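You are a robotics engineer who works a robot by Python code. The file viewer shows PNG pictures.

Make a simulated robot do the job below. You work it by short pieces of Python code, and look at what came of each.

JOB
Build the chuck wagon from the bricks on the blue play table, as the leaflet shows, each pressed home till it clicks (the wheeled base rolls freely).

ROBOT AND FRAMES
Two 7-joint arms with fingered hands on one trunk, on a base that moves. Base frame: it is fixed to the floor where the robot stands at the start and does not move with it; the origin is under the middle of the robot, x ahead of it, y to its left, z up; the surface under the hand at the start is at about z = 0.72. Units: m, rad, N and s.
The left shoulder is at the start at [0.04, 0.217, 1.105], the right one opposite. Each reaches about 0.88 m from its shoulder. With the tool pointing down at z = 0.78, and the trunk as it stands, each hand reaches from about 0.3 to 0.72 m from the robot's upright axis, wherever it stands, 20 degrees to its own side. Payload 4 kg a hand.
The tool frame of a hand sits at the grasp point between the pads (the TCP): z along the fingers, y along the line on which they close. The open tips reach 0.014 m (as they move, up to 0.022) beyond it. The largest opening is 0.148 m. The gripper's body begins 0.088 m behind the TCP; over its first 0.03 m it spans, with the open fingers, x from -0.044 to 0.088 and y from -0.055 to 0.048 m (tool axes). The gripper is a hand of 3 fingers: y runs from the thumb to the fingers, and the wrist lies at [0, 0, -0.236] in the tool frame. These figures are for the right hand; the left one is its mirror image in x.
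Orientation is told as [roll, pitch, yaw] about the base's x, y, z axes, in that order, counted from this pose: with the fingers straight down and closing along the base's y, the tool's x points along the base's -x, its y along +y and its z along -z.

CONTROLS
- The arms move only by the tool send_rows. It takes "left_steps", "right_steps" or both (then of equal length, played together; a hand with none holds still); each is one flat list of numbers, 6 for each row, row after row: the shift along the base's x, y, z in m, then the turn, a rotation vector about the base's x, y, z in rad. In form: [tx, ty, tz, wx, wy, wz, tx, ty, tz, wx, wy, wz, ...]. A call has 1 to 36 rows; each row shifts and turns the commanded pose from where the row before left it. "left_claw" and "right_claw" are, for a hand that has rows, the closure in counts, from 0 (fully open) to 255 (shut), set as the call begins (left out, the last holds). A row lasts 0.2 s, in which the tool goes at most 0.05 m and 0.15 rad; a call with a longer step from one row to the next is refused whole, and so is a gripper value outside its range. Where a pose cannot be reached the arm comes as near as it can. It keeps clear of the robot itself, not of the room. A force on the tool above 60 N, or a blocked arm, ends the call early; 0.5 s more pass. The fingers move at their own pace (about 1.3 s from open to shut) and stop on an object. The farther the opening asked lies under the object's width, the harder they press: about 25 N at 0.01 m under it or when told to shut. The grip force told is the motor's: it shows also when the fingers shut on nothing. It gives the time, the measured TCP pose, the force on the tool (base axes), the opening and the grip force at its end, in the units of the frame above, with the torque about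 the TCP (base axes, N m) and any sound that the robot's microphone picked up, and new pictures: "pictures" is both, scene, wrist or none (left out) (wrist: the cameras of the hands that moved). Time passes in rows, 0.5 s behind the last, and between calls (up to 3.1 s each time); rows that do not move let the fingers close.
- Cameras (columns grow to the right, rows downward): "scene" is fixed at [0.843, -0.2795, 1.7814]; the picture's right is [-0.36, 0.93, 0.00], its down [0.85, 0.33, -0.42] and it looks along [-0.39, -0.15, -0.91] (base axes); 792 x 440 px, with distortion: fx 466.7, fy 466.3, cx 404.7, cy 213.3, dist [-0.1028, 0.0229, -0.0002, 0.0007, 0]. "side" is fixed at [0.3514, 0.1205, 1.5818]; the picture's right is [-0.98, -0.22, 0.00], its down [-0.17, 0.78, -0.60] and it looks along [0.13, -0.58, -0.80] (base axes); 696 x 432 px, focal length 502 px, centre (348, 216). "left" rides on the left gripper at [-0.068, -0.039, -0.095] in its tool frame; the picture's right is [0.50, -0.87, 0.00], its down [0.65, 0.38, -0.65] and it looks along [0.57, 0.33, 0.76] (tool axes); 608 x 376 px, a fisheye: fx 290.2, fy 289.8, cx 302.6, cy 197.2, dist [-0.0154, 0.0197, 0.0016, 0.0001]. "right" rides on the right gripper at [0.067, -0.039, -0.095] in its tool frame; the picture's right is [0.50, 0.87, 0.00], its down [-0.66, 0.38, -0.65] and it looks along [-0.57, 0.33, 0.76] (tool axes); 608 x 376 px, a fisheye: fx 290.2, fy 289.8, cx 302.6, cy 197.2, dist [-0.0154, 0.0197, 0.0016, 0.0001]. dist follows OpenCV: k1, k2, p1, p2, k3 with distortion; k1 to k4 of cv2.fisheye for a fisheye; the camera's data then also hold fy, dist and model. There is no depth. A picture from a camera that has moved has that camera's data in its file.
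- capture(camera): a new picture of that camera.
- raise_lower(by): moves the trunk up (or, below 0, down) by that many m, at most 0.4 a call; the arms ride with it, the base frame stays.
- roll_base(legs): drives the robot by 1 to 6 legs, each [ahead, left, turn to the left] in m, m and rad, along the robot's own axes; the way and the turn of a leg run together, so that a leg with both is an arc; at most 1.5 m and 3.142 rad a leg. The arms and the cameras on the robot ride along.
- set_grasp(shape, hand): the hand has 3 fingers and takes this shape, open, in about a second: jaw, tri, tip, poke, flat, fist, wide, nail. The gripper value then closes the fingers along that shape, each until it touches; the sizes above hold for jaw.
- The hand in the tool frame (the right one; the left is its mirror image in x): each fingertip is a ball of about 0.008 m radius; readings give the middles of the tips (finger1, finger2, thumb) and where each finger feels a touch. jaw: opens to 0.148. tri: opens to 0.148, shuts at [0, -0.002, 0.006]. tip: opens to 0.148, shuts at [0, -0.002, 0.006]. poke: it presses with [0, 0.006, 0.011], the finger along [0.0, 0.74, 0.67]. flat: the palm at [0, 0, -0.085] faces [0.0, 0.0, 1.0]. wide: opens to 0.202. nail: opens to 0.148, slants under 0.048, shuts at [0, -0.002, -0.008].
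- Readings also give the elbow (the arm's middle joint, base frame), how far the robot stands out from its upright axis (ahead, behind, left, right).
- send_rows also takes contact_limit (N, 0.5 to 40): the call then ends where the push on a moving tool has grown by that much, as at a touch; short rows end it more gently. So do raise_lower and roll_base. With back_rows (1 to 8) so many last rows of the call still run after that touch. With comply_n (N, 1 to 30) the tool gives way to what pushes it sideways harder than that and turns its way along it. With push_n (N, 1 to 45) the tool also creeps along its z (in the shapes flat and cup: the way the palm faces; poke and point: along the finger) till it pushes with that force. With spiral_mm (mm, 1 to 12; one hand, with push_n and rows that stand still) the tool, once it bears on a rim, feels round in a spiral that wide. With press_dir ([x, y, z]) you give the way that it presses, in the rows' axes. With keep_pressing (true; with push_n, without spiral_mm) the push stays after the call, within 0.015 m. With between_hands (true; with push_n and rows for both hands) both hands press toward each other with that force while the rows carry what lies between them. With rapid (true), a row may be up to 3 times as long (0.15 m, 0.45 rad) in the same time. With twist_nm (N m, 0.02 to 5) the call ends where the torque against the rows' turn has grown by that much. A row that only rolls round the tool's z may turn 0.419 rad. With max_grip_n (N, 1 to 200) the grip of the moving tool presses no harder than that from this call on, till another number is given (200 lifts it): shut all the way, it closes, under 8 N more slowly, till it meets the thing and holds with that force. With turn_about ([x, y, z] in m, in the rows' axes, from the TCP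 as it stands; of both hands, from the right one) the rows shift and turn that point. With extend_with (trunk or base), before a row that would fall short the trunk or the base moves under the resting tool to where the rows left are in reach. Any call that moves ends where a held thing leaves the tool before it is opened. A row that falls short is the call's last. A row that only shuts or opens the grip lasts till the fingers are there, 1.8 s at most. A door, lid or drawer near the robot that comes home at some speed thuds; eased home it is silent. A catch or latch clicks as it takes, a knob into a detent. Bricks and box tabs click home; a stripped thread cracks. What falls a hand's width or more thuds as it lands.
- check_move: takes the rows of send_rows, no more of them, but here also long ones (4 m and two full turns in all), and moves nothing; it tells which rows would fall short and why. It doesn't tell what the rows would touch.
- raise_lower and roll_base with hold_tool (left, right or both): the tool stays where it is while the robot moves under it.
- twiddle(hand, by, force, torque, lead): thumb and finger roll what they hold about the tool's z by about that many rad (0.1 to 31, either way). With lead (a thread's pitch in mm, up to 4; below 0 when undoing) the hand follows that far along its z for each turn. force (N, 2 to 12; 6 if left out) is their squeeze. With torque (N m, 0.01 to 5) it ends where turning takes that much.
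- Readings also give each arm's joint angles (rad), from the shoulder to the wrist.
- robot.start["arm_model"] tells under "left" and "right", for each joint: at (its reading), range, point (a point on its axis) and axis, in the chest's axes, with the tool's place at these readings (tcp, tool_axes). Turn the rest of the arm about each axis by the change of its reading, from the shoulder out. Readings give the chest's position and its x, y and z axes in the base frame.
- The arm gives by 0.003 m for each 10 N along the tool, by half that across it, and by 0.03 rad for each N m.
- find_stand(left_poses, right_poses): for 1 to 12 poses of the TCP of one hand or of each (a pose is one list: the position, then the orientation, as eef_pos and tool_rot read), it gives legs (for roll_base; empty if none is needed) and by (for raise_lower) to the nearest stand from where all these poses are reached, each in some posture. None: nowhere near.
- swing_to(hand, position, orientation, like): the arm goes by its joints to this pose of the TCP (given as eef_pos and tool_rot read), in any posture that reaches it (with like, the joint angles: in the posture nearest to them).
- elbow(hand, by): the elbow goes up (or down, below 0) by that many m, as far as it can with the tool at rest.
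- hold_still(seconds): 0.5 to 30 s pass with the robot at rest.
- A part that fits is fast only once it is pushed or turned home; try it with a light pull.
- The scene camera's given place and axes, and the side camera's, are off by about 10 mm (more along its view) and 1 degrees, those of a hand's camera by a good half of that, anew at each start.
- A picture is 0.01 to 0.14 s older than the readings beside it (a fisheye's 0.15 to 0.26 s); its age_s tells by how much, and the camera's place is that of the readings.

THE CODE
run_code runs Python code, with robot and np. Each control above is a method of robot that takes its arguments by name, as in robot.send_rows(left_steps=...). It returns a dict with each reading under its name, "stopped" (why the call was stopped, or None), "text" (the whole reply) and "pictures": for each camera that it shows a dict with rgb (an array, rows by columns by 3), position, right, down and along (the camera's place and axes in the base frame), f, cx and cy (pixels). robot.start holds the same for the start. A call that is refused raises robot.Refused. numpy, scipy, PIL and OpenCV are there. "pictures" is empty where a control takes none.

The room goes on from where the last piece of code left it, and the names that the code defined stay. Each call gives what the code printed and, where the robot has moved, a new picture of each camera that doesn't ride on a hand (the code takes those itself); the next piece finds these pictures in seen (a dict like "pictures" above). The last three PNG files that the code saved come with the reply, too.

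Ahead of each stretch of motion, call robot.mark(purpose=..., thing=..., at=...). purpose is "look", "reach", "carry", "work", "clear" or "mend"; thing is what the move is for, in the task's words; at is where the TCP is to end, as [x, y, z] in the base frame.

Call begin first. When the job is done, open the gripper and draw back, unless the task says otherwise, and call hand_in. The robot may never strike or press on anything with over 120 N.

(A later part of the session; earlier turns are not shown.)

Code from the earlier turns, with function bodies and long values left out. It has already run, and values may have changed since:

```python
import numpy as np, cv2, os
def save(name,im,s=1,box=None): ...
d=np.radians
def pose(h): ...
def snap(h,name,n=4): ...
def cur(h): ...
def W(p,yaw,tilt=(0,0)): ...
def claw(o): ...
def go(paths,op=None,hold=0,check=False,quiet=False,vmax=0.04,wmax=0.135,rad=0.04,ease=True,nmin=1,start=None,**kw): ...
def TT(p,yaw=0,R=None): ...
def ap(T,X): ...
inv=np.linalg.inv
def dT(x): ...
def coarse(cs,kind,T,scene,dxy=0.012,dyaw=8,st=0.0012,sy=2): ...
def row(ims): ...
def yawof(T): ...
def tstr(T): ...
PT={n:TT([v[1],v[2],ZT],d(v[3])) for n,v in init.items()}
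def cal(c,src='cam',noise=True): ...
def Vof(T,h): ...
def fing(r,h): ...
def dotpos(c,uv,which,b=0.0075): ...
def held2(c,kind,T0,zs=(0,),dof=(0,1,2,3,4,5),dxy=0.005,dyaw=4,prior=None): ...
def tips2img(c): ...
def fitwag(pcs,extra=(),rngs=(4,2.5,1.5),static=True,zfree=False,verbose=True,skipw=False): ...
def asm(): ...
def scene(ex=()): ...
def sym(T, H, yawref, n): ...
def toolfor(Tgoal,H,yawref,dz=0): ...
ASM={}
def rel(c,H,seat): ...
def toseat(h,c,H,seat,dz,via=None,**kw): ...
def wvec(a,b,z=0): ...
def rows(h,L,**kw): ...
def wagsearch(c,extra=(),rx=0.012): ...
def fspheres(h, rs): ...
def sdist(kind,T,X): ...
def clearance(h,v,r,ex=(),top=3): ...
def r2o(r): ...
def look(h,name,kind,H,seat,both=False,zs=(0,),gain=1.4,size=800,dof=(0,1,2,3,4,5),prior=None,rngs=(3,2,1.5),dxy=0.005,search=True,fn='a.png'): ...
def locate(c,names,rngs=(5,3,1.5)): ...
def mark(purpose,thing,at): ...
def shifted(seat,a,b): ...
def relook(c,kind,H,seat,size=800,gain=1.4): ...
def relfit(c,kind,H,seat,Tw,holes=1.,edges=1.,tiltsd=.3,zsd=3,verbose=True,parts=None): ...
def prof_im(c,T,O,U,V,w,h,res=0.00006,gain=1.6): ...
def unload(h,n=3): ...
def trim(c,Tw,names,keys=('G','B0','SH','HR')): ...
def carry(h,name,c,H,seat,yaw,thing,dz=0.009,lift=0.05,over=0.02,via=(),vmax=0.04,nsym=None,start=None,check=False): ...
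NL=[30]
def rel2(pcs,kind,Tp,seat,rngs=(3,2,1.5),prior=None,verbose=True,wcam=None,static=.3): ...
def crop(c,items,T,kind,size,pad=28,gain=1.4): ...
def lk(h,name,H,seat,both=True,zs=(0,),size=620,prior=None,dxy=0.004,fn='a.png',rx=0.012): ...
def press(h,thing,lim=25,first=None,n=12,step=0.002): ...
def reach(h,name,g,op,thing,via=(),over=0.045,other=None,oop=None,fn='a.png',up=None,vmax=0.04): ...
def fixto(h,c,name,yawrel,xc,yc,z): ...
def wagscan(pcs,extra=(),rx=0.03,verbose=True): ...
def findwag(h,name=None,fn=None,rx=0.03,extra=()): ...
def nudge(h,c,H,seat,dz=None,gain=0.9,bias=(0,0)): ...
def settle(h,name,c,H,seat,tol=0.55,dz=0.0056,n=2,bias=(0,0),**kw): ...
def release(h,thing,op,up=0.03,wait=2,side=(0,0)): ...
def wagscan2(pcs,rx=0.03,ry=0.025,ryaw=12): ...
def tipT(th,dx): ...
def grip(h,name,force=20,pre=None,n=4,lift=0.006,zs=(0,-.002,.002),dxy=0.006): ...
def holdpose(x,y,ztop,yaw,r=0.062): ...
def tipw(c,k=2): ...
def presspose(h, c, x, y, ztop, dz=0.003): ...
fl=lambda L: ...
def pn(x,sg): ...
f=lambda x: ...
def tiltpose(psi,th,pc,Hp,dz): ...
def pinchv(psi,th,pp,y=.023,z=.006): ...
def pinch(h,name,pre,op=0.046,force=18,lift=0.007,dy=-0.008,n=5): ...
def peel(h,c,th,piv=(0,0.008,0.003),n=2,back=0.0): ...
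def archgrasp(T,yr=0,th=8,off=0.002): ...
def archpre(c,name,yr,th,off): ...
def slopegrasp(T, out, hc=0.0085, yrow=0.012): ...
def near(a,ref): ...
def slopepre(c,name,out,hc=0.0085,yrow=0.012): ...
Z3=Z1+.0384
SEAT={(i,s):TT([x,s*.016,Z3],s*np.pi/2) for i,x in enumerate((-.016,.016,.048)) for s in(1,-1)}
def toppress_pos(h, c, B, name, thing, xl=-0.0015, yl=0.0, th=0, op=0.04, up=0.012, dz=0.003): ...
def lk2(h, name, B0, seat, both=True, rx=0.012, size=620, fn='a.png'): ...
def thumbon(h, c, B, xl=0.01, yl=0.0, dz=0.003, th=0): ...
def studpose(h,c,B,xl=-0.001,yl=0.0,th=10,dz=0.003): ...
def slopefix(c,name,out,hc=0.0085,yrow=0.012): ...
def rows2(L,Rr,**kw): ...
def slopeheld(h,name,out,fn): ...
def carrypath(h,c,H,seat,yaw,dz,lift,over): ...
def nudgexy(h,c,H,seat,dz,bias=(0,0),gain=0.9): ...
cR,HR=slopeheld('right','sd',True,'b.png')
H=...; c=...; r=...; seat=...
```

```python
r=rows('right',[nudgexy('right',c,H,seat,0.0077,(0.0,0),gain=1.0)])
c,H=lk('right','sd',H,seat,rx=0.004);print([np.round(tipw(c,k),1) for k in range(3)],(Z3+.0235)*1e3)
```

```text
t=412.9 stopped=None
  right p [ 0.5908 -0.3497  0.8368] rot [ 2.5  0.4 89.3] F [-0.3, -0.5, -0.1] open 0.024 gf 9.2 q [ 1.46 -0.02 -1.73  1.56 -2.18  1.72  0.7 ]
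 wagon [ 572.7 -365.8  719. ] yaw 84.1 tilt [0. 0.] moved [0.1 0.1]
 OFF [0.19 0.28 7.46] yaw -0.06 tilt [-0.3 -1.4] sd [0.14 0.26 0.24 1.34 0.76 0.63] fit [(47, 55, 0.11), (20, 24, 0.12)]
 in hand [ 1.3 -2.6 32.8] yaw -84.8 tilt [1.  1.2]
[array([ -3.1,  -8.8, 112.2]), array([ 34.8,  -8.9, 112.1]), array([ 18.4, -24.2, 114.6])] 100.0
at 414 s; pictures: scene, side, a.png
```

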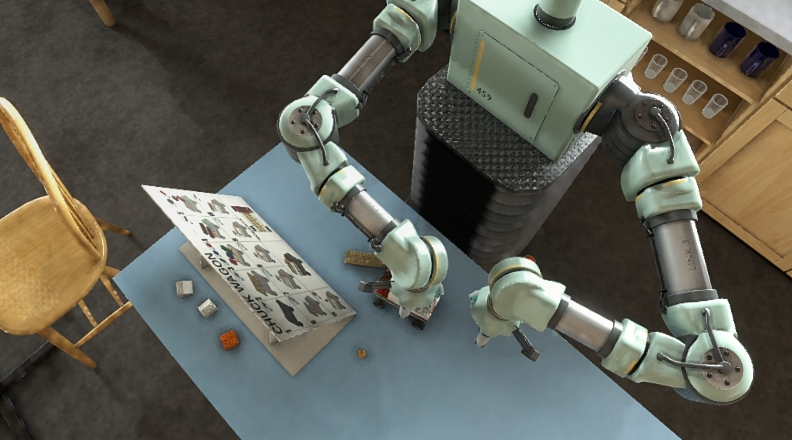

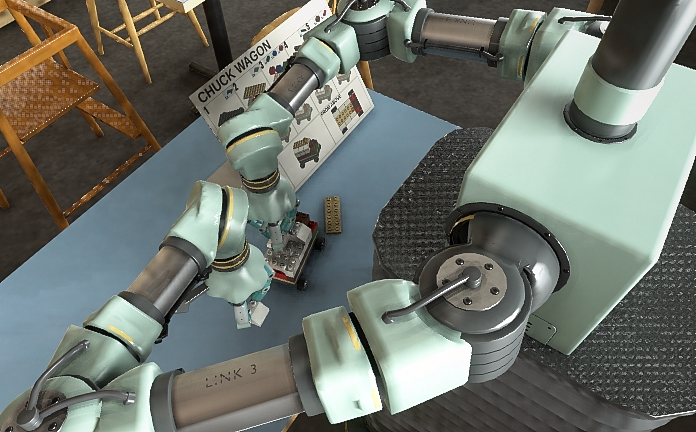

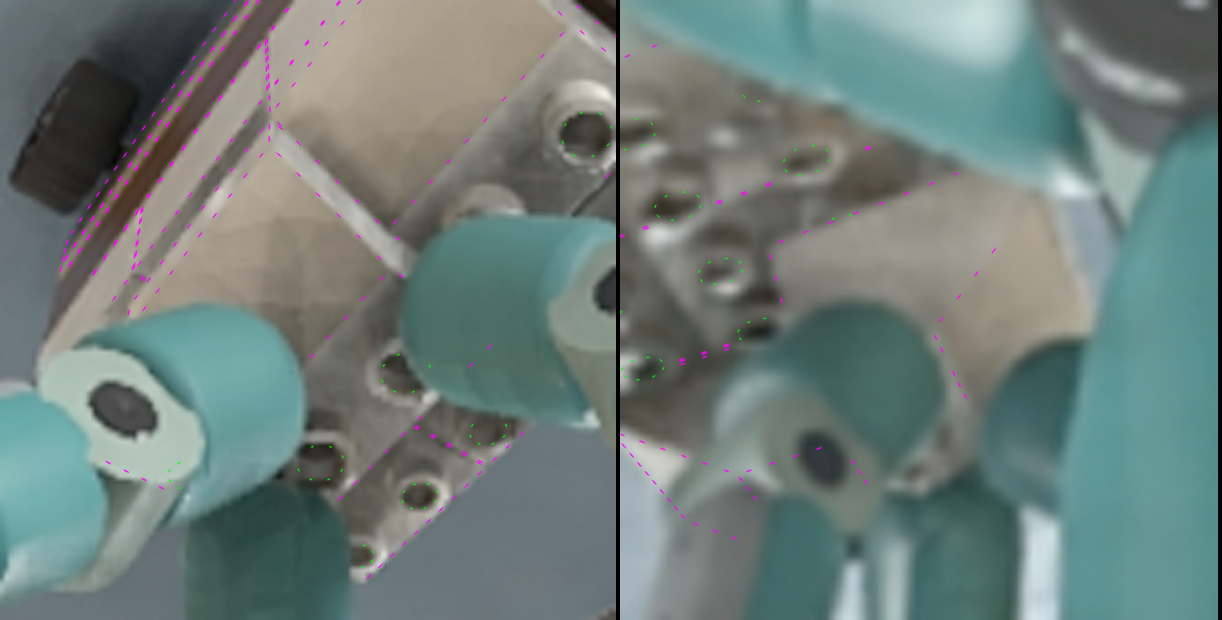

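```python
r=press('right','white slope, middle pair',12,n=9,step=0.0015)
c,H=lk('right','sd',H,seat,zs=(0,),rx=0.008);print([np.round(tipw(c,k),1) for k in range(3)])
```

```text
t=416.3 stopped=stopped in row 9 (right hand): the force on the tool changed by as much as was asked; the commanded pose now lies on the row's line, as far along as the tool got
  right p [ 0.5892 -0.3495  0.8326] rot [ 2.7  0.7 89.3] F [-0.2, 0.2, 2.2] open 0.0248 gf 8.8 q [ 1.45 -0.03 -1.74  1.55 -2.18  1.72  0.7 ]
{'right_fingertips': [[0.0187, 0.0071, 0.0041], [-0.0204, 0.0038, 0.0054], [0.0002, -0.0098, 0.0018]], 'right_touch': [[0.0162, 0.0094, 0.0133], [-0.0161, 0.0069, 0.0139], None]}
 wagon [ 572.7 -365.1  719. ] yaw 84.1 tilt [0. 0.] moved [0.7 0.1]
 OFF [-0.41  0.13  3.3 ] yaw 0.47 tilt [ 3.5 -1.3] sd [0.13 0.26 0.22 1.4  0.66 0.58] fit [(42, 50, 0.16), (27, 31, 0.15)]
 in hand [ 1. -3. 32.] yaw -85.3 tilt [-2.5  1. ]
[array([ -2.4,  -8.7, 108.4]), array([ 36.8,  -8.4, 106.4]), array([ 17.6, -23.9, 109.7])]
at 417 s; pictures: scene, side, a.png
```

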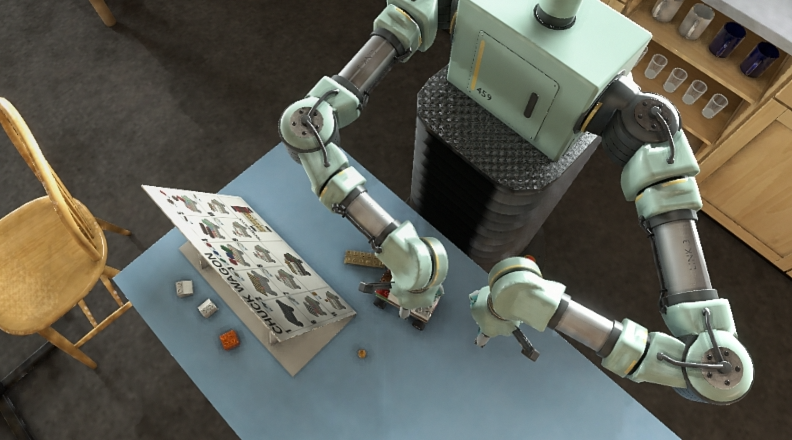

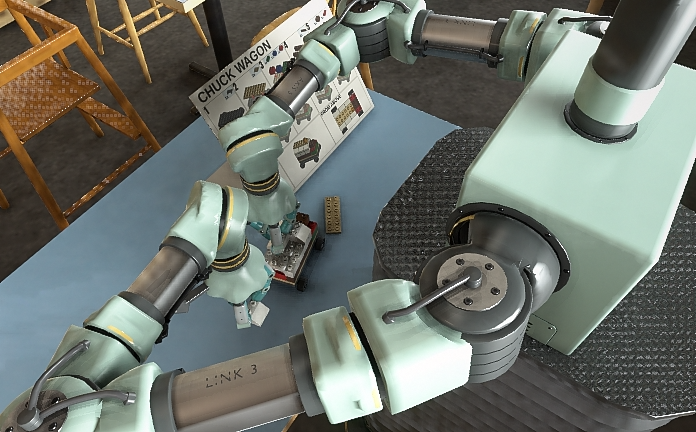

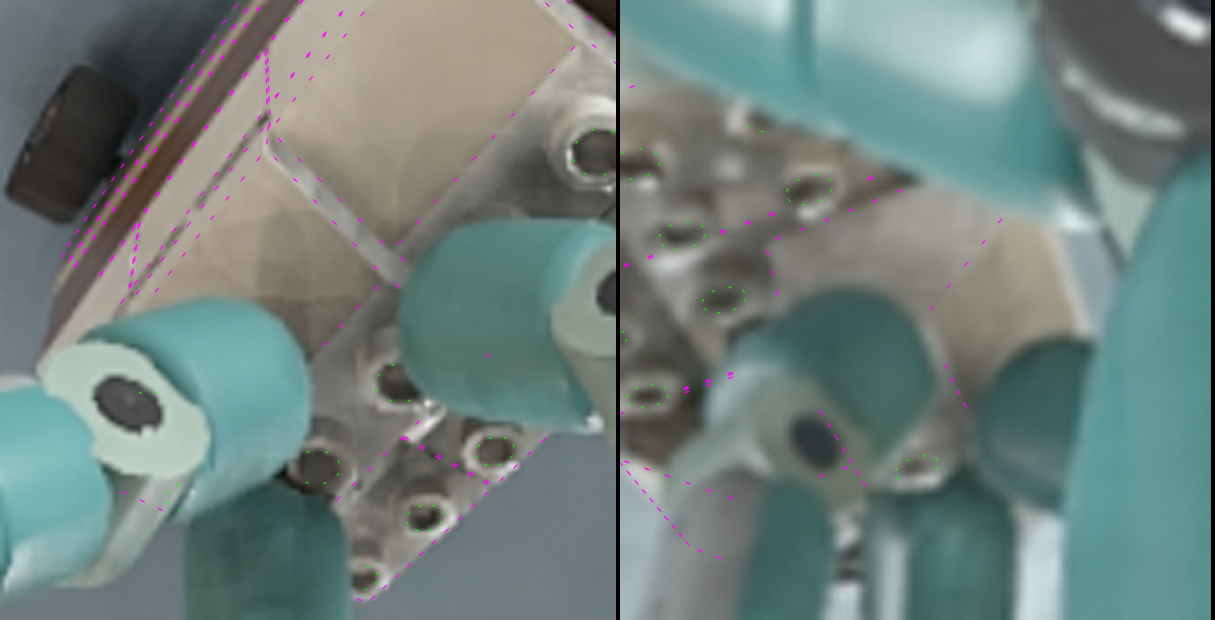

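```python
def toppress_pos(h,c,B,thing,xl=-0.004,yl=0.0,th=0,op=0.036,up=0.011,dz=0.003):
    s=Vof(cal(c)['tool'],h);p=np.ravel(ap(B,np.array([xl,yl,.0235])))+[0,0,0.0105+dz]
    yw=np.degrees(near(yawof(B)+np.pi/2*np.sign(np.sin(s[3]-yawof(B))),s[3]))
    v=pinchv(yw,th,p,y=0.0050,z=0.0065)
    mark('work',thing,v)
    r=rows(h,[[0,0,0.002],[0,0,up*.45],[0,0,up*.55-0.002]],**{h+'_claw':claw(op)})
    r=go({h:[v]},start={h:s+[0,0,up,0,0,0]},op={h:0},nmin=4,hold=2,vmax=0.01,max_grip_n=15)
    return r
E=c['E'];r=toppress_pos('right',c,PT['wagon']@E,'white slope, middle pair');fing(r,'right');print(r['left_gripper_force'])
c,E=lk2('right','sd',E,seat)
```

```text
t=418.5 stopped=None
  right p [ 0.5902 -0.3507  0.841 ] rot [ 2.4  0.5 89.3] F [1.0, -0.6, 0.6] open 0.0355 gf 0.1 q [ 1.47 -0.02 -1.73  1.56 -2.17  1.73  0.7 ]
t=420.3 stopped=None
  right p [ 0.5917 -0.3499  0.8439] rot [ 0.  -0.6 84.8] F [-0.7, 0.9, -0.7] open 0.0001 gf 14.9 q [ 1.45  0.   -1.71  1.61 -2.22  1.71  0.81]
   miss mm [-0.1  0.1  1.6] deg [ 0.25  0.63 -0.06]
{'right_fingertips': [[0.0075, 0.0041, 0.0069], [-0.0058, 0.0043, 0.0073], [0.0007, -0.0058, 0.0068]]}
8.7
 wagon [ 570.8 -365.7  719. ] yaw 86.3 tilt [0. 0.] moved [-0.8  1.8]
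 OFF [0.07 0.29 4.01] yaw -0.01 tilt [-0.1 -2.5] sd [0.16 0.45 0.28 1.95 0.97 0.83] fit [(27, 37, 0.11), (34, 38, 0.09)]
 tips in part frame [array([-1.7, -7. , 35.4]), array([-1.6,  6.3, 35.1]), array([ 8.3, -0.5, 36. ])]
at 421 s; pictures: scene, side, a.png
```

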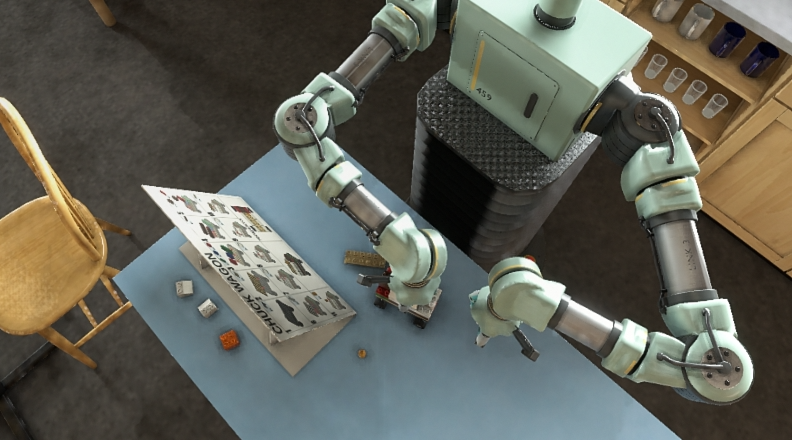

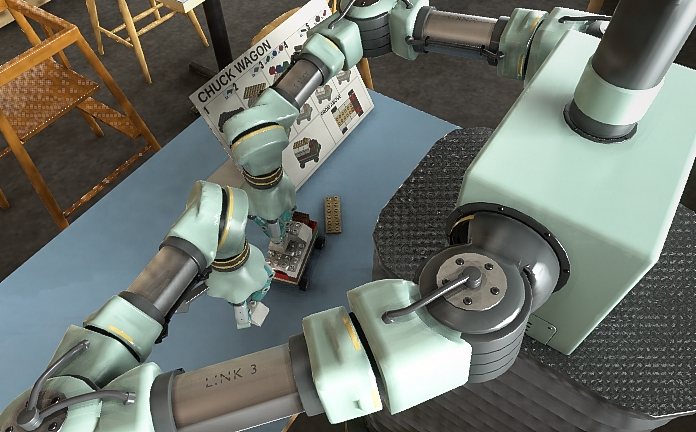

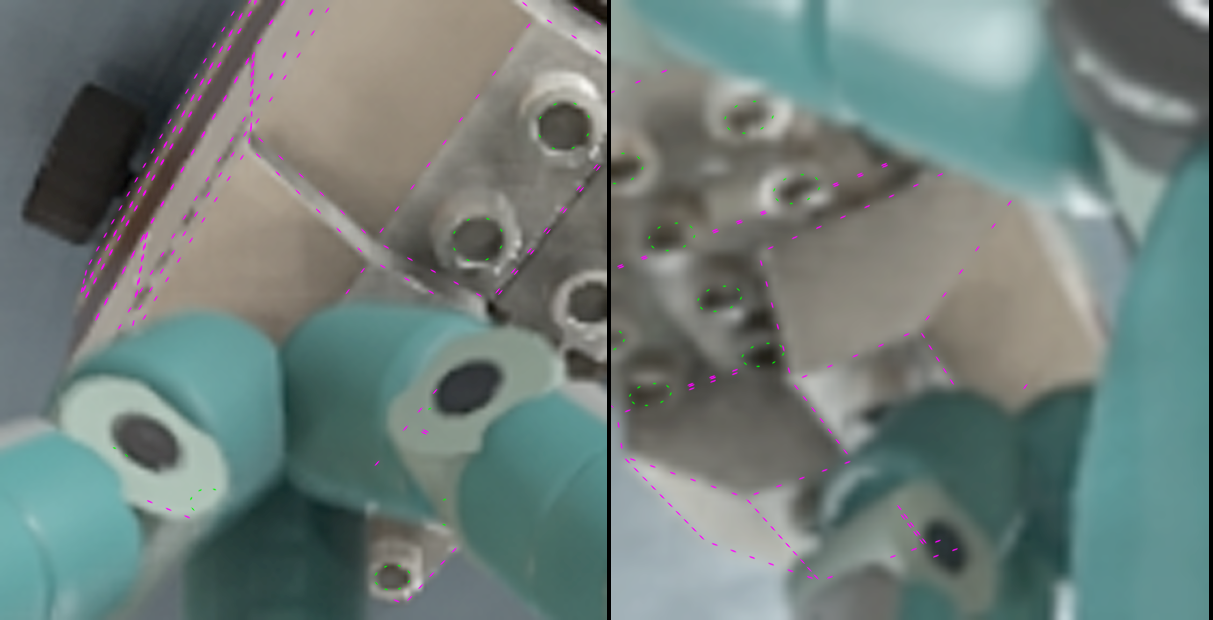

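```python
r=press('right','white slope, middle pair',30,n=13)
c,E=lk2('right','sd',seat,seat)
```

```text
t=424.5 stopped=None heard=click
  right p [ 0.5996 -0.3504  0.8255] rot [-0.7 -0.9 84.7] F [10.1, -1.3, 17.1] open 0.0001 gf 15.3 q [ 1.42 -0.   -1.73  1.58 -2.24  1.68  0.81]
  >> ['heard: click']
{'right_fingertips': [[0.0062, 0.0013, 0.0048], [-0.0048, 0.0012, 0.0048], [-0.0004, -0.0071, 0.0068]]}
 wagon [ 571.  -363.3  719. ] yaw 86.2 tilt [0. 0.] moved [ 2.5 -0.1]
 OFF [ 1.27  0.06 -0.37] yaw -1.19 tilt [-3.3  0.7] sd [0.17 0.28 0.32 1.38 1.04 0.72] fit [(22, 27, 0.15), (31, 38, 0.11)]
 tips in part frame [array([ 9.5, -6.6, 25.1]), array([ 9.7,  4.4, 24.7]), array([18. , -0.1, 22.9])]
at 425 s; pictures: scene, side, a.png
```

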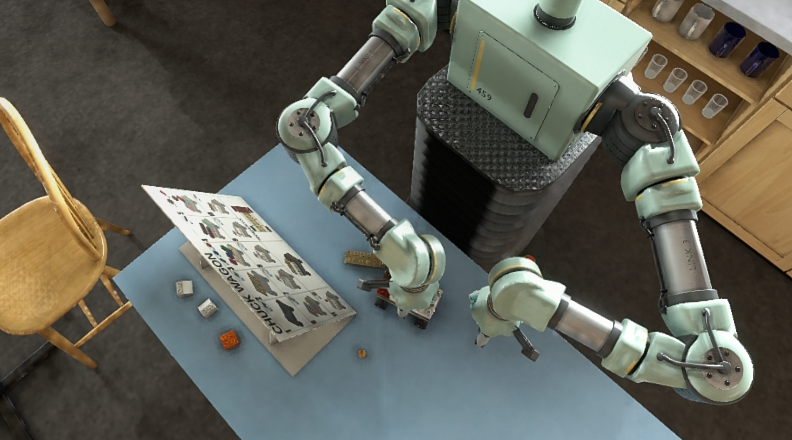

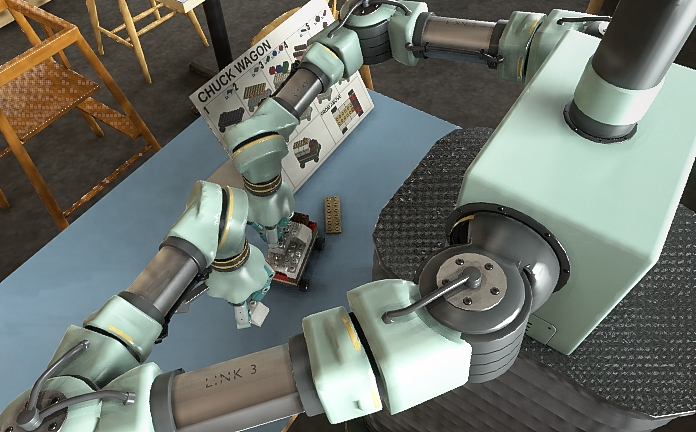

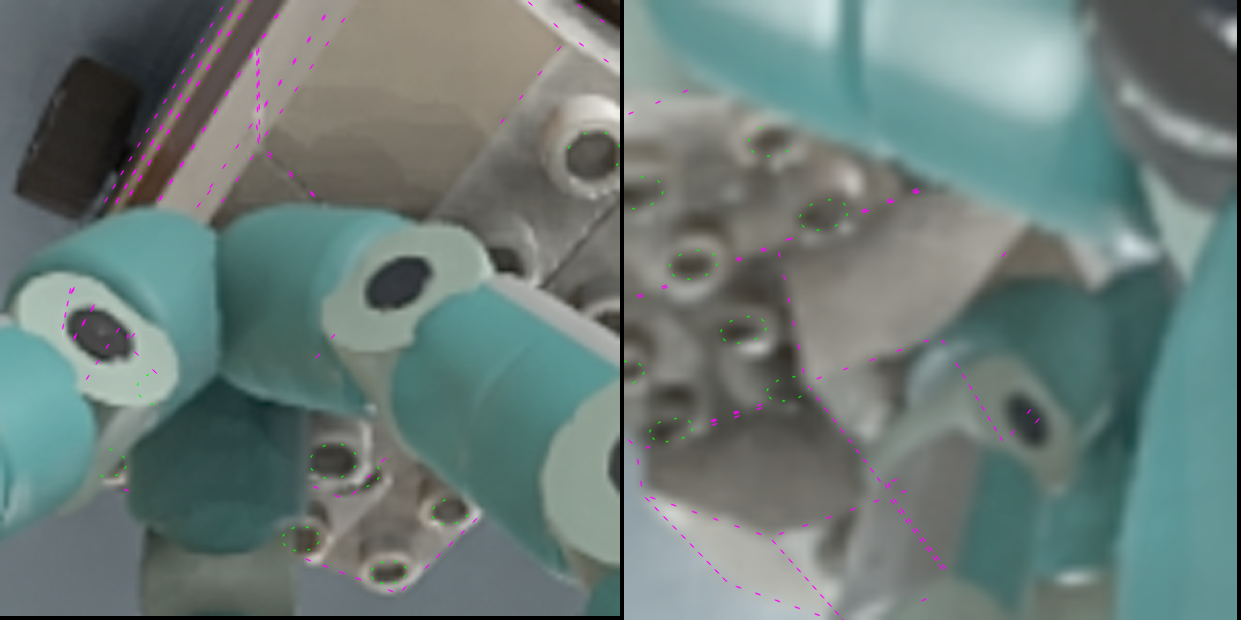

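```python
mark('clear','white slope, middle pair',pose('right')[0]+wvec(-140,0,60))
r=rows('right',[wvec(0,-5,2.5),wvec(0,-5,4),wvec(0,-2,8),wvec(0,0,15)])
c,E=lk2('right','sd',seat,seat,fn='b.png')
if np.abs(c['off']).max()<1.2:
    ASM['sd']=seat.copy()
    seat=SEAT[1,1];wyd=np.degrees(yawof(PT['wagon']))
    cL,HL=slopeheld('left','sb',False,'c.png')
    v=toolfor(PT['wagon']@shifted(seat,5,3.5),HL,d(wyd),0.0105);c0=Vof(cal(cL)['tool'],'left')
    wr=W(np.ravel(ap(PT['wagon'],np.array([-.135,0,0.160]))),wyd)
    mark('carry','white slope, middle pair',v)
    r=go({'right':[cur('right')+[0,-0.01,0.015,0,0,0],wr],'left':[v+np.r_[wvec(60,0,28),0,0,0],v+[0,0,.025,0,0,0],v]},start={'right':cur('right'),'left':c0},op={'right':0.10},vmax=0.035,rad=0.02);fing(r,'left')
    c,H=lk('left','sb',HL,seat,rx=0.006)
```

```text
t=426.9 stopped=None
  right p [ 0.6047 -0.3521  0.8457] rot [ 0.1 -0.6 84.8] F [0.4, 0.0, 0.3] open 0.0001 gf 14.8 q [ 1.46 -0.01 -1.71  1.56 -2.2   1.7   0.77]
 wagon [ 570.8 -364.   719. ] yaw 86.3 tilt [0. 0.] moved [-0.7  0.2]
 OFF [ 0.44 -0.27  0.08] yaw -0.05 tilt [-1.3  1.3] sd [0.21 0.38 0.32 1.56 1.79 0.92] fit [(14, 29, 0.08), (44, 46, 0.06)]
 tips in part frame [array([14.1, -6.5, 43.9]), array([14.4,  4.2, 43.6]), array([22.6, -1.6, 41.5])]
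sb [ 0.5 12.9 33.2] yaw 94.0 tilt [0.2 2.3] 49 51 0.12
t=432.7 stopped=None
  right p [ 0.5623 -0.4999  0.8797] rot [-0.1 -0.2 86.1] F [-0.3, 0.4, -0.5] open 0.0984 gf 0.1 q [ 1.56  0.39 -1.72  1.87 -2.15  1.7   0.65]
  left p [ 0.5691 -0.3412  0.8378] rot [ 2.4  0.1 90.5] F [-0.2, -0.6, 0.2] open 0.0245 gf 8.9 q [ 1.35  0.52 -1.61  2.05 -2.35  1.83  1.36]
   miss mm [ 0.3 -1.2  0.7] deg [-0.17  0.22 -0.13]
   miss mm [ 2.2 -0.2 -0.9] deg [0.21 0.04 0.13]
{'left_fingertips': [[-0.0193, 0.0048, 0.0058], [0.021, 0.0072, 0.0054], [0.0001, -0.0121, 0.0021]], 'left_touch': [[-0.0152, 0.0085, 0.0143], [0.016, 0.0096, 0.0143], None]}
 wagon [ 570.5 -364.   719. ] yaw 86.3 tilt [0. 0.] moved [-0.   0.3]
 OFF [5.99 2.21 9.31] yaw 0.02 tilt [0.2 0.4] sd [0.16 0.23 0.27 0.72 0.45 0.51] fit [(41, 48, 0.11), (37, 52, 0.15)]
 in hand [ 0.1 12.4 32.5] yaw 94.0 tilt [0.  2.2]
at 434 s; pictures: scene, side, b.png, c.png, a.png
```

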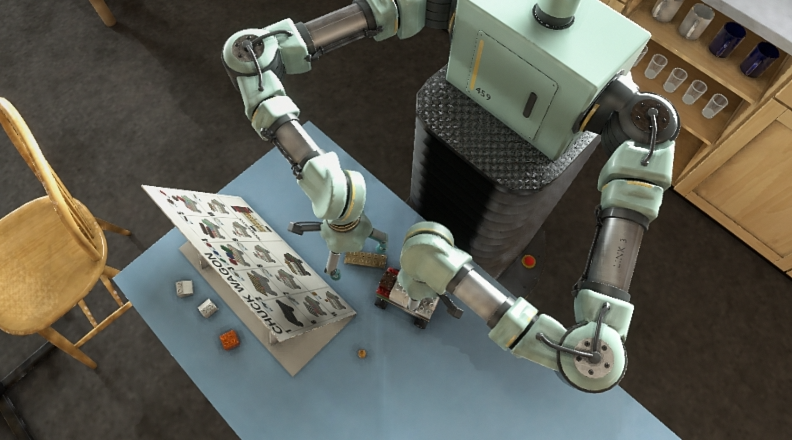

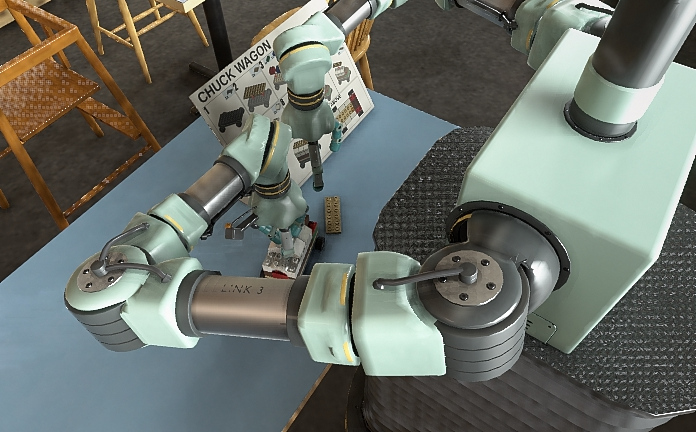

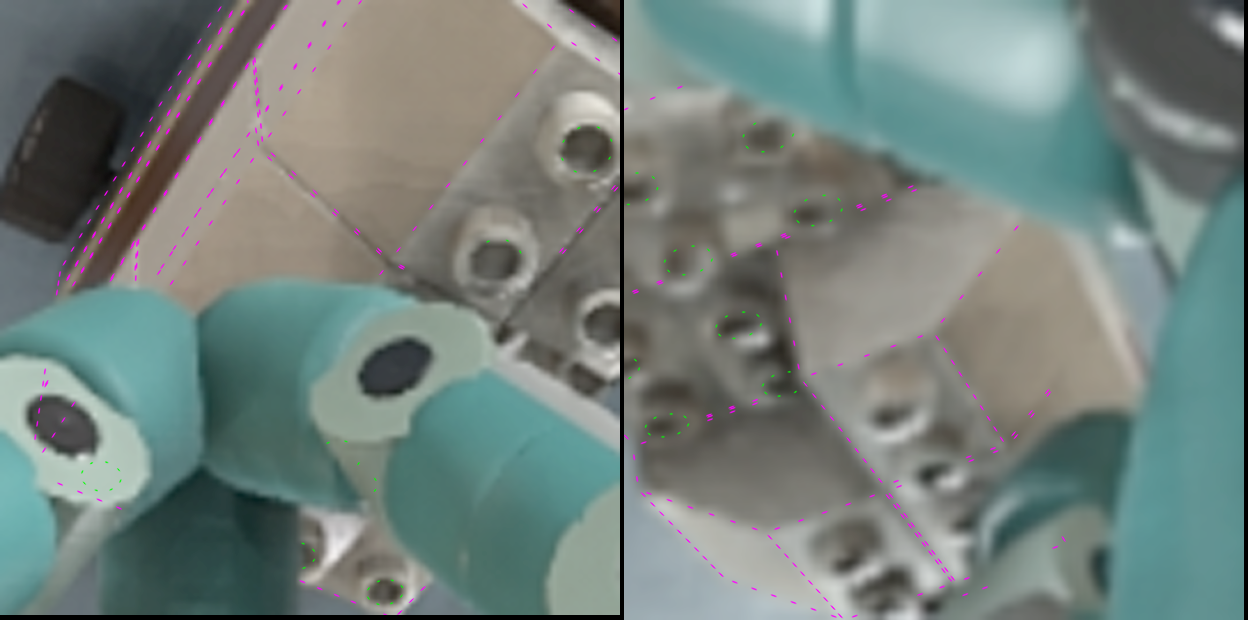

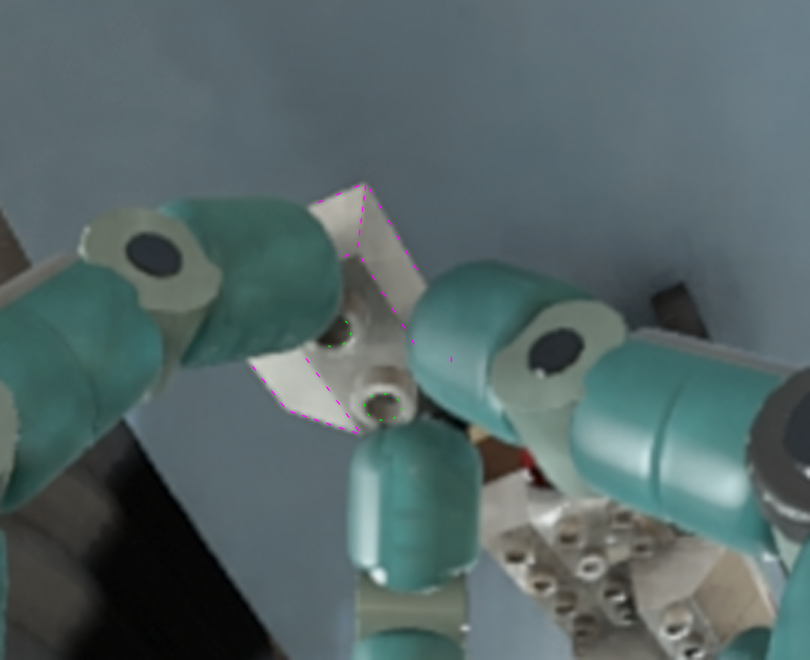

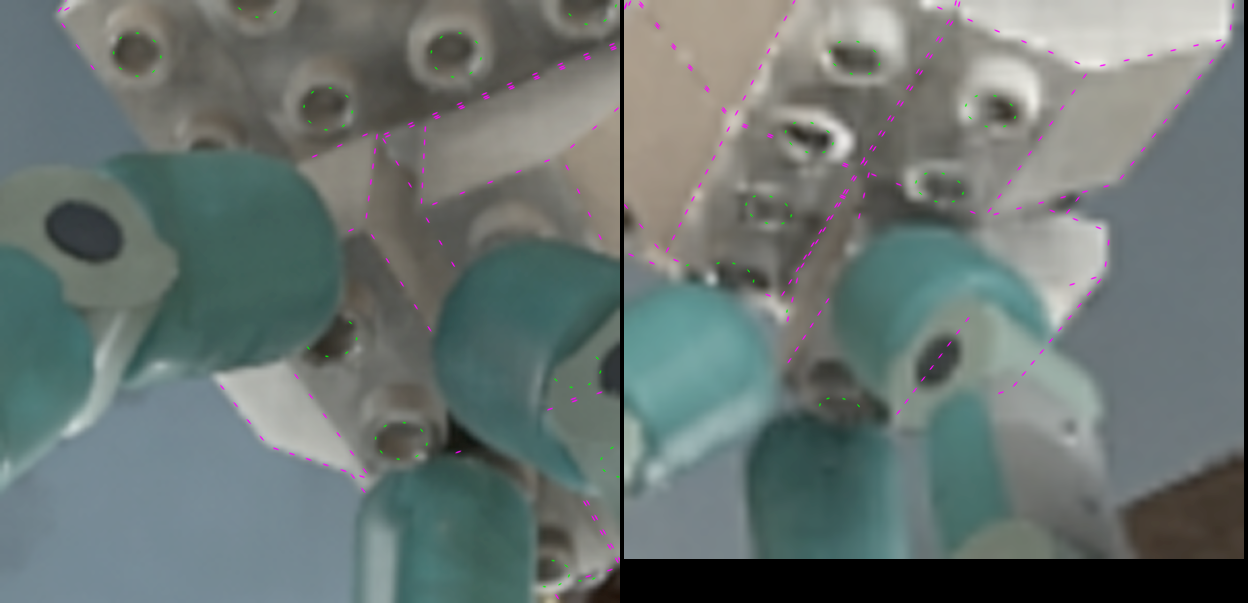

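```python
def align(h,name,c,H,seat,dz,bias=(0,0),tol=0.6,n=3,**kw):
    for k in range(n+1):
        o=c['off'];yw=abs(np.degrees(yawof(inv(seat)@c['E'])))
        if np.hypot(o[0]-bias[0],o[1]-bias[1])<tol and yw<1.3 and o[2]<dz*1e3+2.2:return c,H,True
        if k==n:break
        big=np.hypot(o[0]-bias[0],o[1]-bias[1])>3
        r=rows(h,[nudgexy(h,c,H,seat,dz,bias,1.0 if big else 0.8)]);c,H=lk(h,name,H,seat,rx=0.004,**kw)
    return c,H,False
c,H,ok=align('left','sb',c,H,seat,0.0077,(0.0,0.1));print(ok)
if ok:
    r=press('left','white slope, middle pair',14,n=10,step=0.0015)
    c,H=lk('left','sb',H,seat,zs=(0,),rx=0.008);print([np.round(tipw(c,k),1) for k in range(3)])
```

```text
t=436.4 stopped=None
  left p [ 0.5725 -0.3472  0.8372] rot [ 2.4  0.1 90.4] F [-0.5, 0.3, 0.9] open 0.0245 gf 8.7 q [ 1.35  0.51 -1.61  2.03 -2.35  1.82  1.35]
 wagon [ 570.5 -364.8  719. ] yaw 86.2 tilt [0. 0.] moved [-0.8 -0. ]
 OFF [0.97 0.04 7.84] yaw 0.24 tilt [-0.2 -1.1] sd [0.15 0.23 0.25 0.71 0.42 0.52] fit [(45, 47, 0.14), (28, 37, 0.21)]
 in hand [ 0.7 13.4 33.5] yaw 94.0 tilt [0.3 1.1]
t=439.9 stopped=None
  left p [ 0.5706 -0.3475  0.8357] rot [ 2.4  0.1 90.5] F [-1.0, 0.5, 0.7] open 0.0245 gf 8.9 q [ 1.35  0.5  -1.61  2.03 -2.35  1.82  1.35]
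 wagon [ 570.3 -365.1  719. ] yaw 86.2 tilt [0. 0.] moved [-0.4  0.1]
 OFF [0.29 0.28 7.23] yaw -1.08 tilt [-0.2 -0.6] sd [0.18 0.29 0.32 0.87 0.47 0.58] fit [(40, 44, 0.17), (28, 35, 0.26)]
 in hand [ 0.8 13.2 33.6] yaw 95.3 tilt [0.3 1.5]
True
t=443.4 stopped=stopped in row 10 (left hand): the force on the tool changed by as much as was asked; the commanded pose now lies on the row's line, as far along as the tool got
  left p [ 0.571  -0.3476  0.8312] rot [ 2.4  0.7 90.5] F [0.0, -0.6, 2.0] open 0.0256 gf 8.7 q [ 1.34  0.51 -1.61  2.04 -2.36  1.81  1.36]
{'left_fingertips': [[-0.0197, 0.0044, 0.0059], [0.0192, 0.0056, 0.0039], [0.0002, -0.0113, 0.0022]], 'left_touch': [[-0.016, 0.0066, 0.0139], [0.0159, 0.0086, 0.0131], [-0.0037, -0.0126, 0.0106]]}
 wagon [ 570.5 -365.3  719. ] yaw 86.2 tilt [0. 0.] moved [-0.1 -0.2]
 OFF [0.16 0.23 3.99] yaw -0.05 tilt [ 4.7 -0.3] sd [0.26 0.37 0.51 0.83 0.5  0.61] fit [(38, 44, 0.15), (21, 29, 0.36)]
 in hand [ 0.8 12.  31.7] yaw 94.3 tilt [-4.   1.2]
[array([ 37.5,   9.3, 105.8]), array([ -1.3,   7.6, 108.3]), array([ 18.9,  -7.9, 109.2])]
at 444 s; pictures: scene, side, a.png
```

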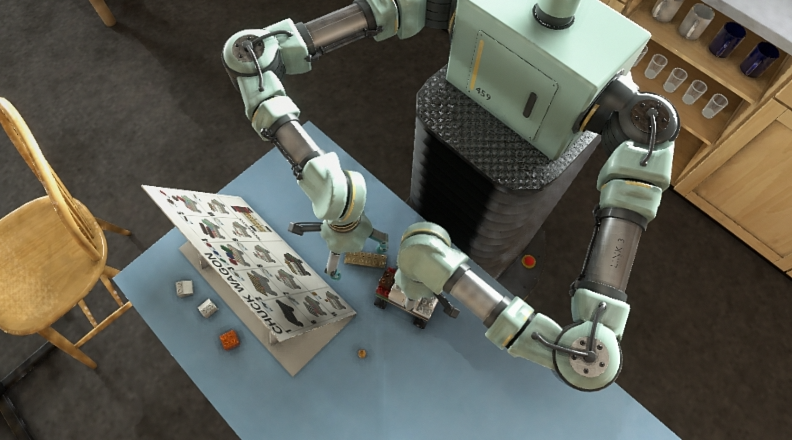

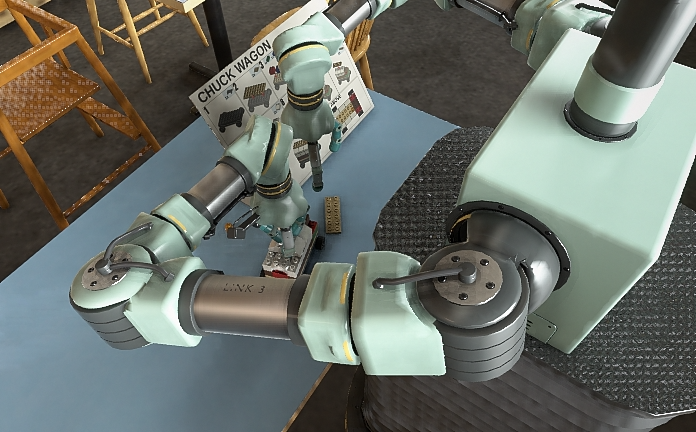

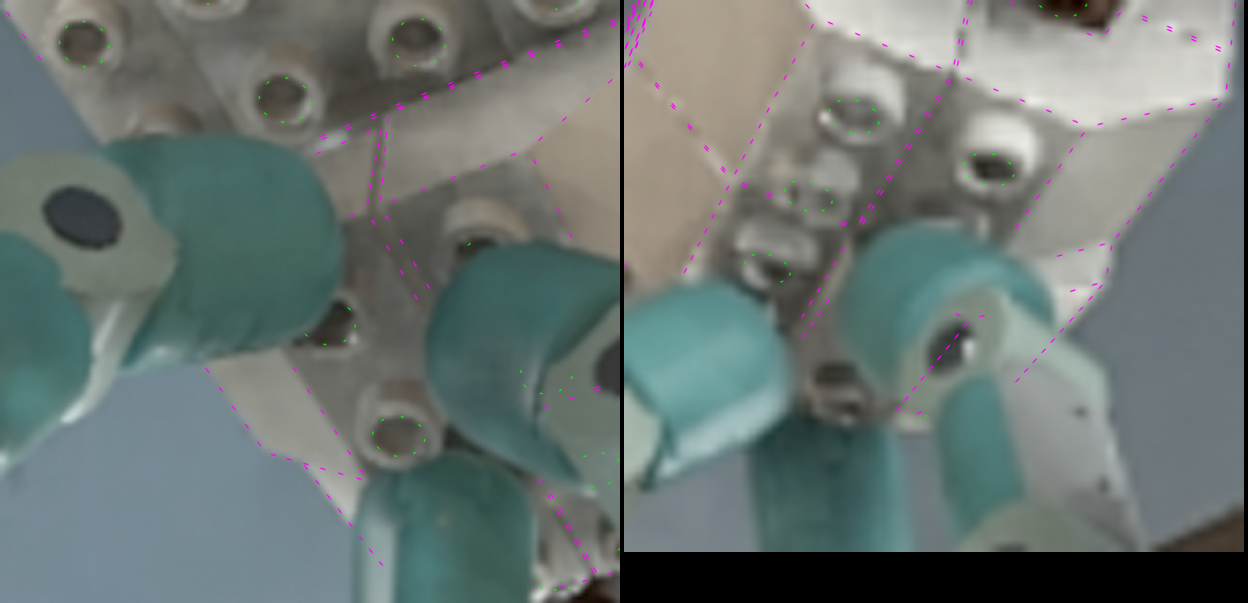

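```python
E=c['E'];Bl=PT['wagon']@TT([0,0,E[2,3]-seat[2,3]])@seat
r=toppress_pos('left',c,Bl,'white slope, middle pair',xl=-0.003,th=17,op=0.040,up=0.012);fing(r,'left')
c,E=lk2('left','sb',E,seat)
```

```text
t=445.4 stopped=None
  left p [ 0.5695 -0.3456  0.8431] rot [ 2.1  0.1 90.5] F [-0.1, 0.0, 0.9] open 0.0398 gf 0.0 q [ 1.36  0.51 -1.61  2.05 -2.34  1.83  1.35]
t=447.2 stopped=None
  left p [ 0.5639 -0.3503  0.8456] rot [-16.6  -0.5  86.2] F [-0.1, 0.1, -0.2] open 0.0 gf 14.9 q [ 1.45  0.39 -1.8   2.26 -2.71  1.97  1.58]
   miss mm [ 2.4 -1.7  1.4] deg [-0.12  0.46  0.41]
{'left_fingertips': [[-0.0061, 0.0049, 0.0059], [0.0072, 0.0042, 0.0065], [-0.0001, -0.0066, 0.0056]]}
 wagon [ 570.7 -365.   719. ] yaw 86.3 tilt [0. 0.] moved [ 0.2 -0.1]
 OFF [2.43 0.05 7.62] yaw -0.64 tilt [-0.2 -1.3] sd [0.14 0.19 0.57 0.71 0.6  0.53] fit [(36, 41, 0.15), (23, 31, 0.5)]
 tips in part frame [array([-2.1, -3.6, 34.8]), array([-3. ,  9.7, 34.4]), array([-13. ,   2.3,  38.6])]
at 447 s; pictures: scene, side, a.png
```

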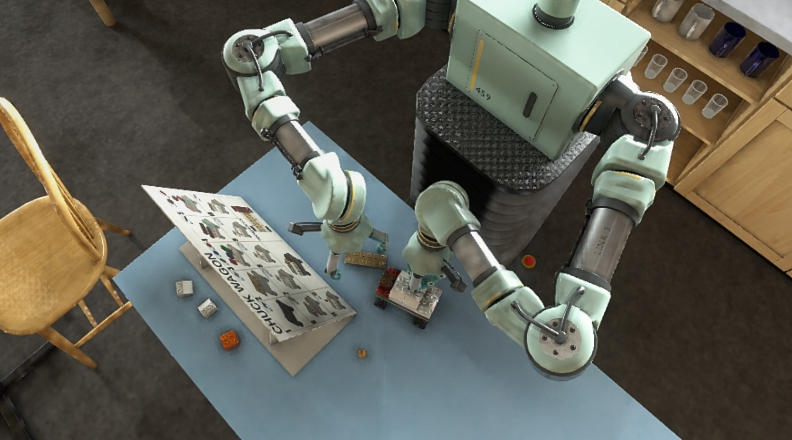

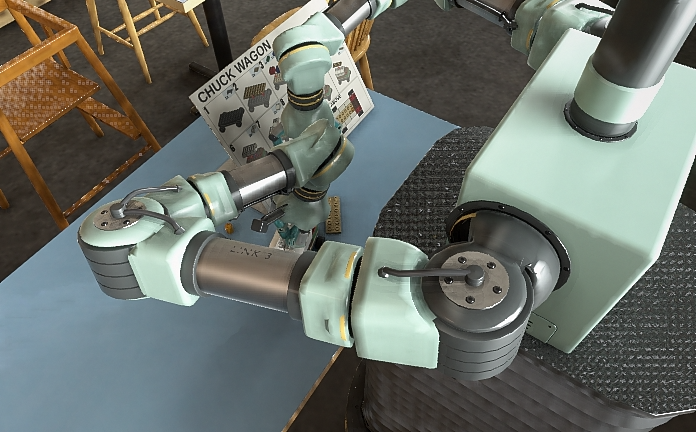

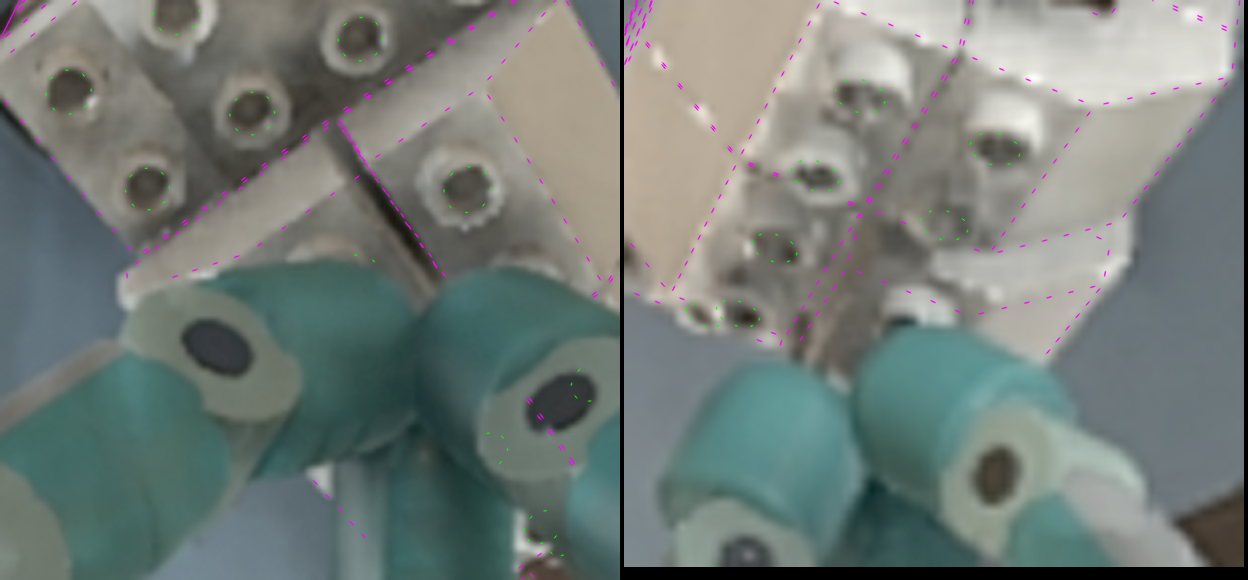

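```python
pcs=c['pcs'];ccs=[cal(p) for p in pcs]
T0=PT['wagon']@TT([0,0,.0044])@seat
T1=coarse(ccs,'slope',T0,asm(),0.005,8,0.0004,1);print(tstr(inv(PT['wagon'])@T1))
o,E,B=rel2(pcs,'slope',T1,seat,rngs=(2,1.5,1.5),prior=[10,10,.3,1,1,10])
print(' tips in part frame',[np.round(np.ravel(ap(inv(B)@cal(c)['tool'],t))*1e3,1) for t in c['tips']])
save('a.png',row([crop(cal(p),asm()+[('slope',B)],B,'slope',800) for p in pcs]))
```

```text
[17.3 18.3 80.9] yaw 90.0 tilt [0. 0.]
 OFF [1.26 2.26 4.46] yaw 0.46 tilt [-0.3  0.3] sd [0.16 0.15 0.22 0.53 0.63 0.48] fit [(34, 37, 0.09), (31, 35, 0.17)]
 tips in part frame [array([-5.3, -4.8, 37.8]), array([-6. ,  8.5, 37.4]), array([-16.2,   1.4,  41.3])]
at 447 s; pictures: a.png
```

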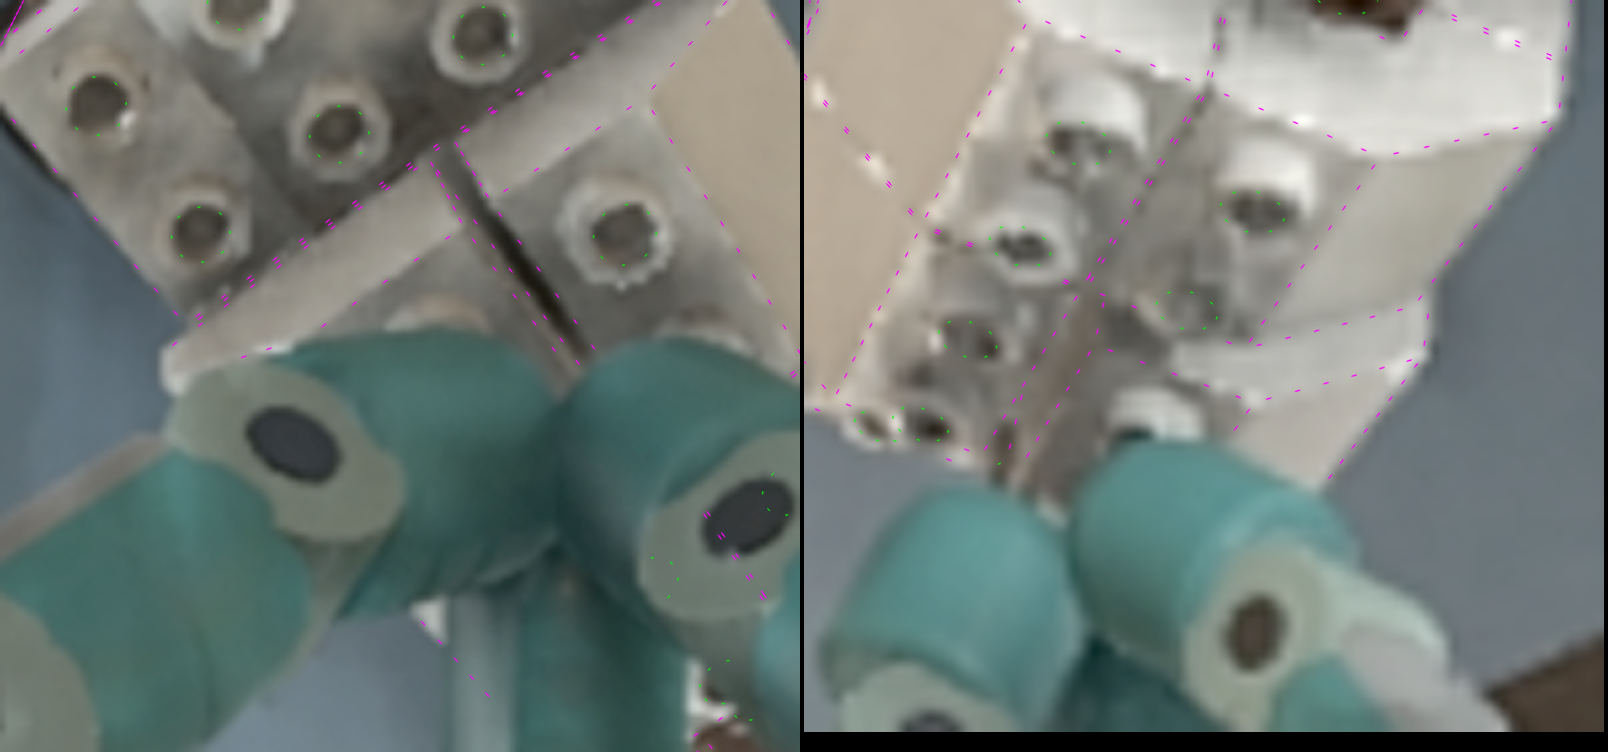

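```python
def wpose(x,y,z,yawrel):
    p=np.ravel(ap(PT['wagon'],np.array([x,y,z])*1e-3));return np.r_[p,yawof(PT['wagon'])+d(yawrel),0,0]
zc=Z3*1e3+4.4+13.3+6.3
vS=wpose(37.4+1.3+3.5,36.4+2.3+3.5,zc,16.6);s=Vof(cal(c)['tool'],'left')
mark('mend','white slope, slide it into its corner',vS)
a=vS.copy();a[2]=s[2]+0.002
print(clearance('left',vS,0.0155))
r=go({'left':[s+[0,0,.004,0,0,0],a,vS]},start={'left':s},op={'left':0.015},vmax=0.02,rad=0.008);fing(r,'left')
NL[0]+=1;c=snap('left','P%d'%NL[0]);pcs=[c,snap('right','P%do'%NL[0])];fitwag(pcs,(),(3,2,1.5),verbose=False)
o,E,B=rel2(pcs,'slope',PT['wagon']@E,seat,prior=[10,10,.5,1,1,10])
def balls(c):
    t=c['tips'].copy();t[:,:2]*=(1+0.0025/np.linalg.norm(t[:,:2],axis=1))[:,None];return ap(inv(PT['wagon'])@cal(c)['tool'],t)*1e3
print(np.round(balls(c),1),Z3*1e3)
save('a.png',row([crop(cal(p),asm()+[('slope',B)],B,'slope',700) for p in pcs]))
```

```text
[(5.0, 'archf', 'th'), (7.4, 'sd', 'th'), (11.1, 'sa', 'f2')]
t=449.1 stopped=None
  left p [ 0.5318 -0.3205  0.8203] rot [  0.    0.  103.1] F [0.2, 0.1, 0.1] open 0.0154 gf 0.0 q [ 1.26  0.53 -1.62  2.22 -2.52  1.91  1.69]
   miss mm [ 0.5 -0.3  0.8] deg [0.19 0.   0.  ]
{'left_fingertips': [[-0.013, 0.0076, 0.0056], [0.0131, 0.0076, 0.0054], [-0.0011, -0.0151, 0.0055]]}
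 OFF [1.23 2.51 4.19] yaw -0.00 tilt [0.3 0. ] sd [0.09 0.21 0.15 0.65 0.42 0.55] fit [(31, 42, 0.1), (61, 64, 0.14)]
[[55.3 55.5 94.8]
 [26.1 46.7 95. ]
 [49.6 26.1 95. ]] 76.5
at 449 s; pictures: scene, side, a.png
```

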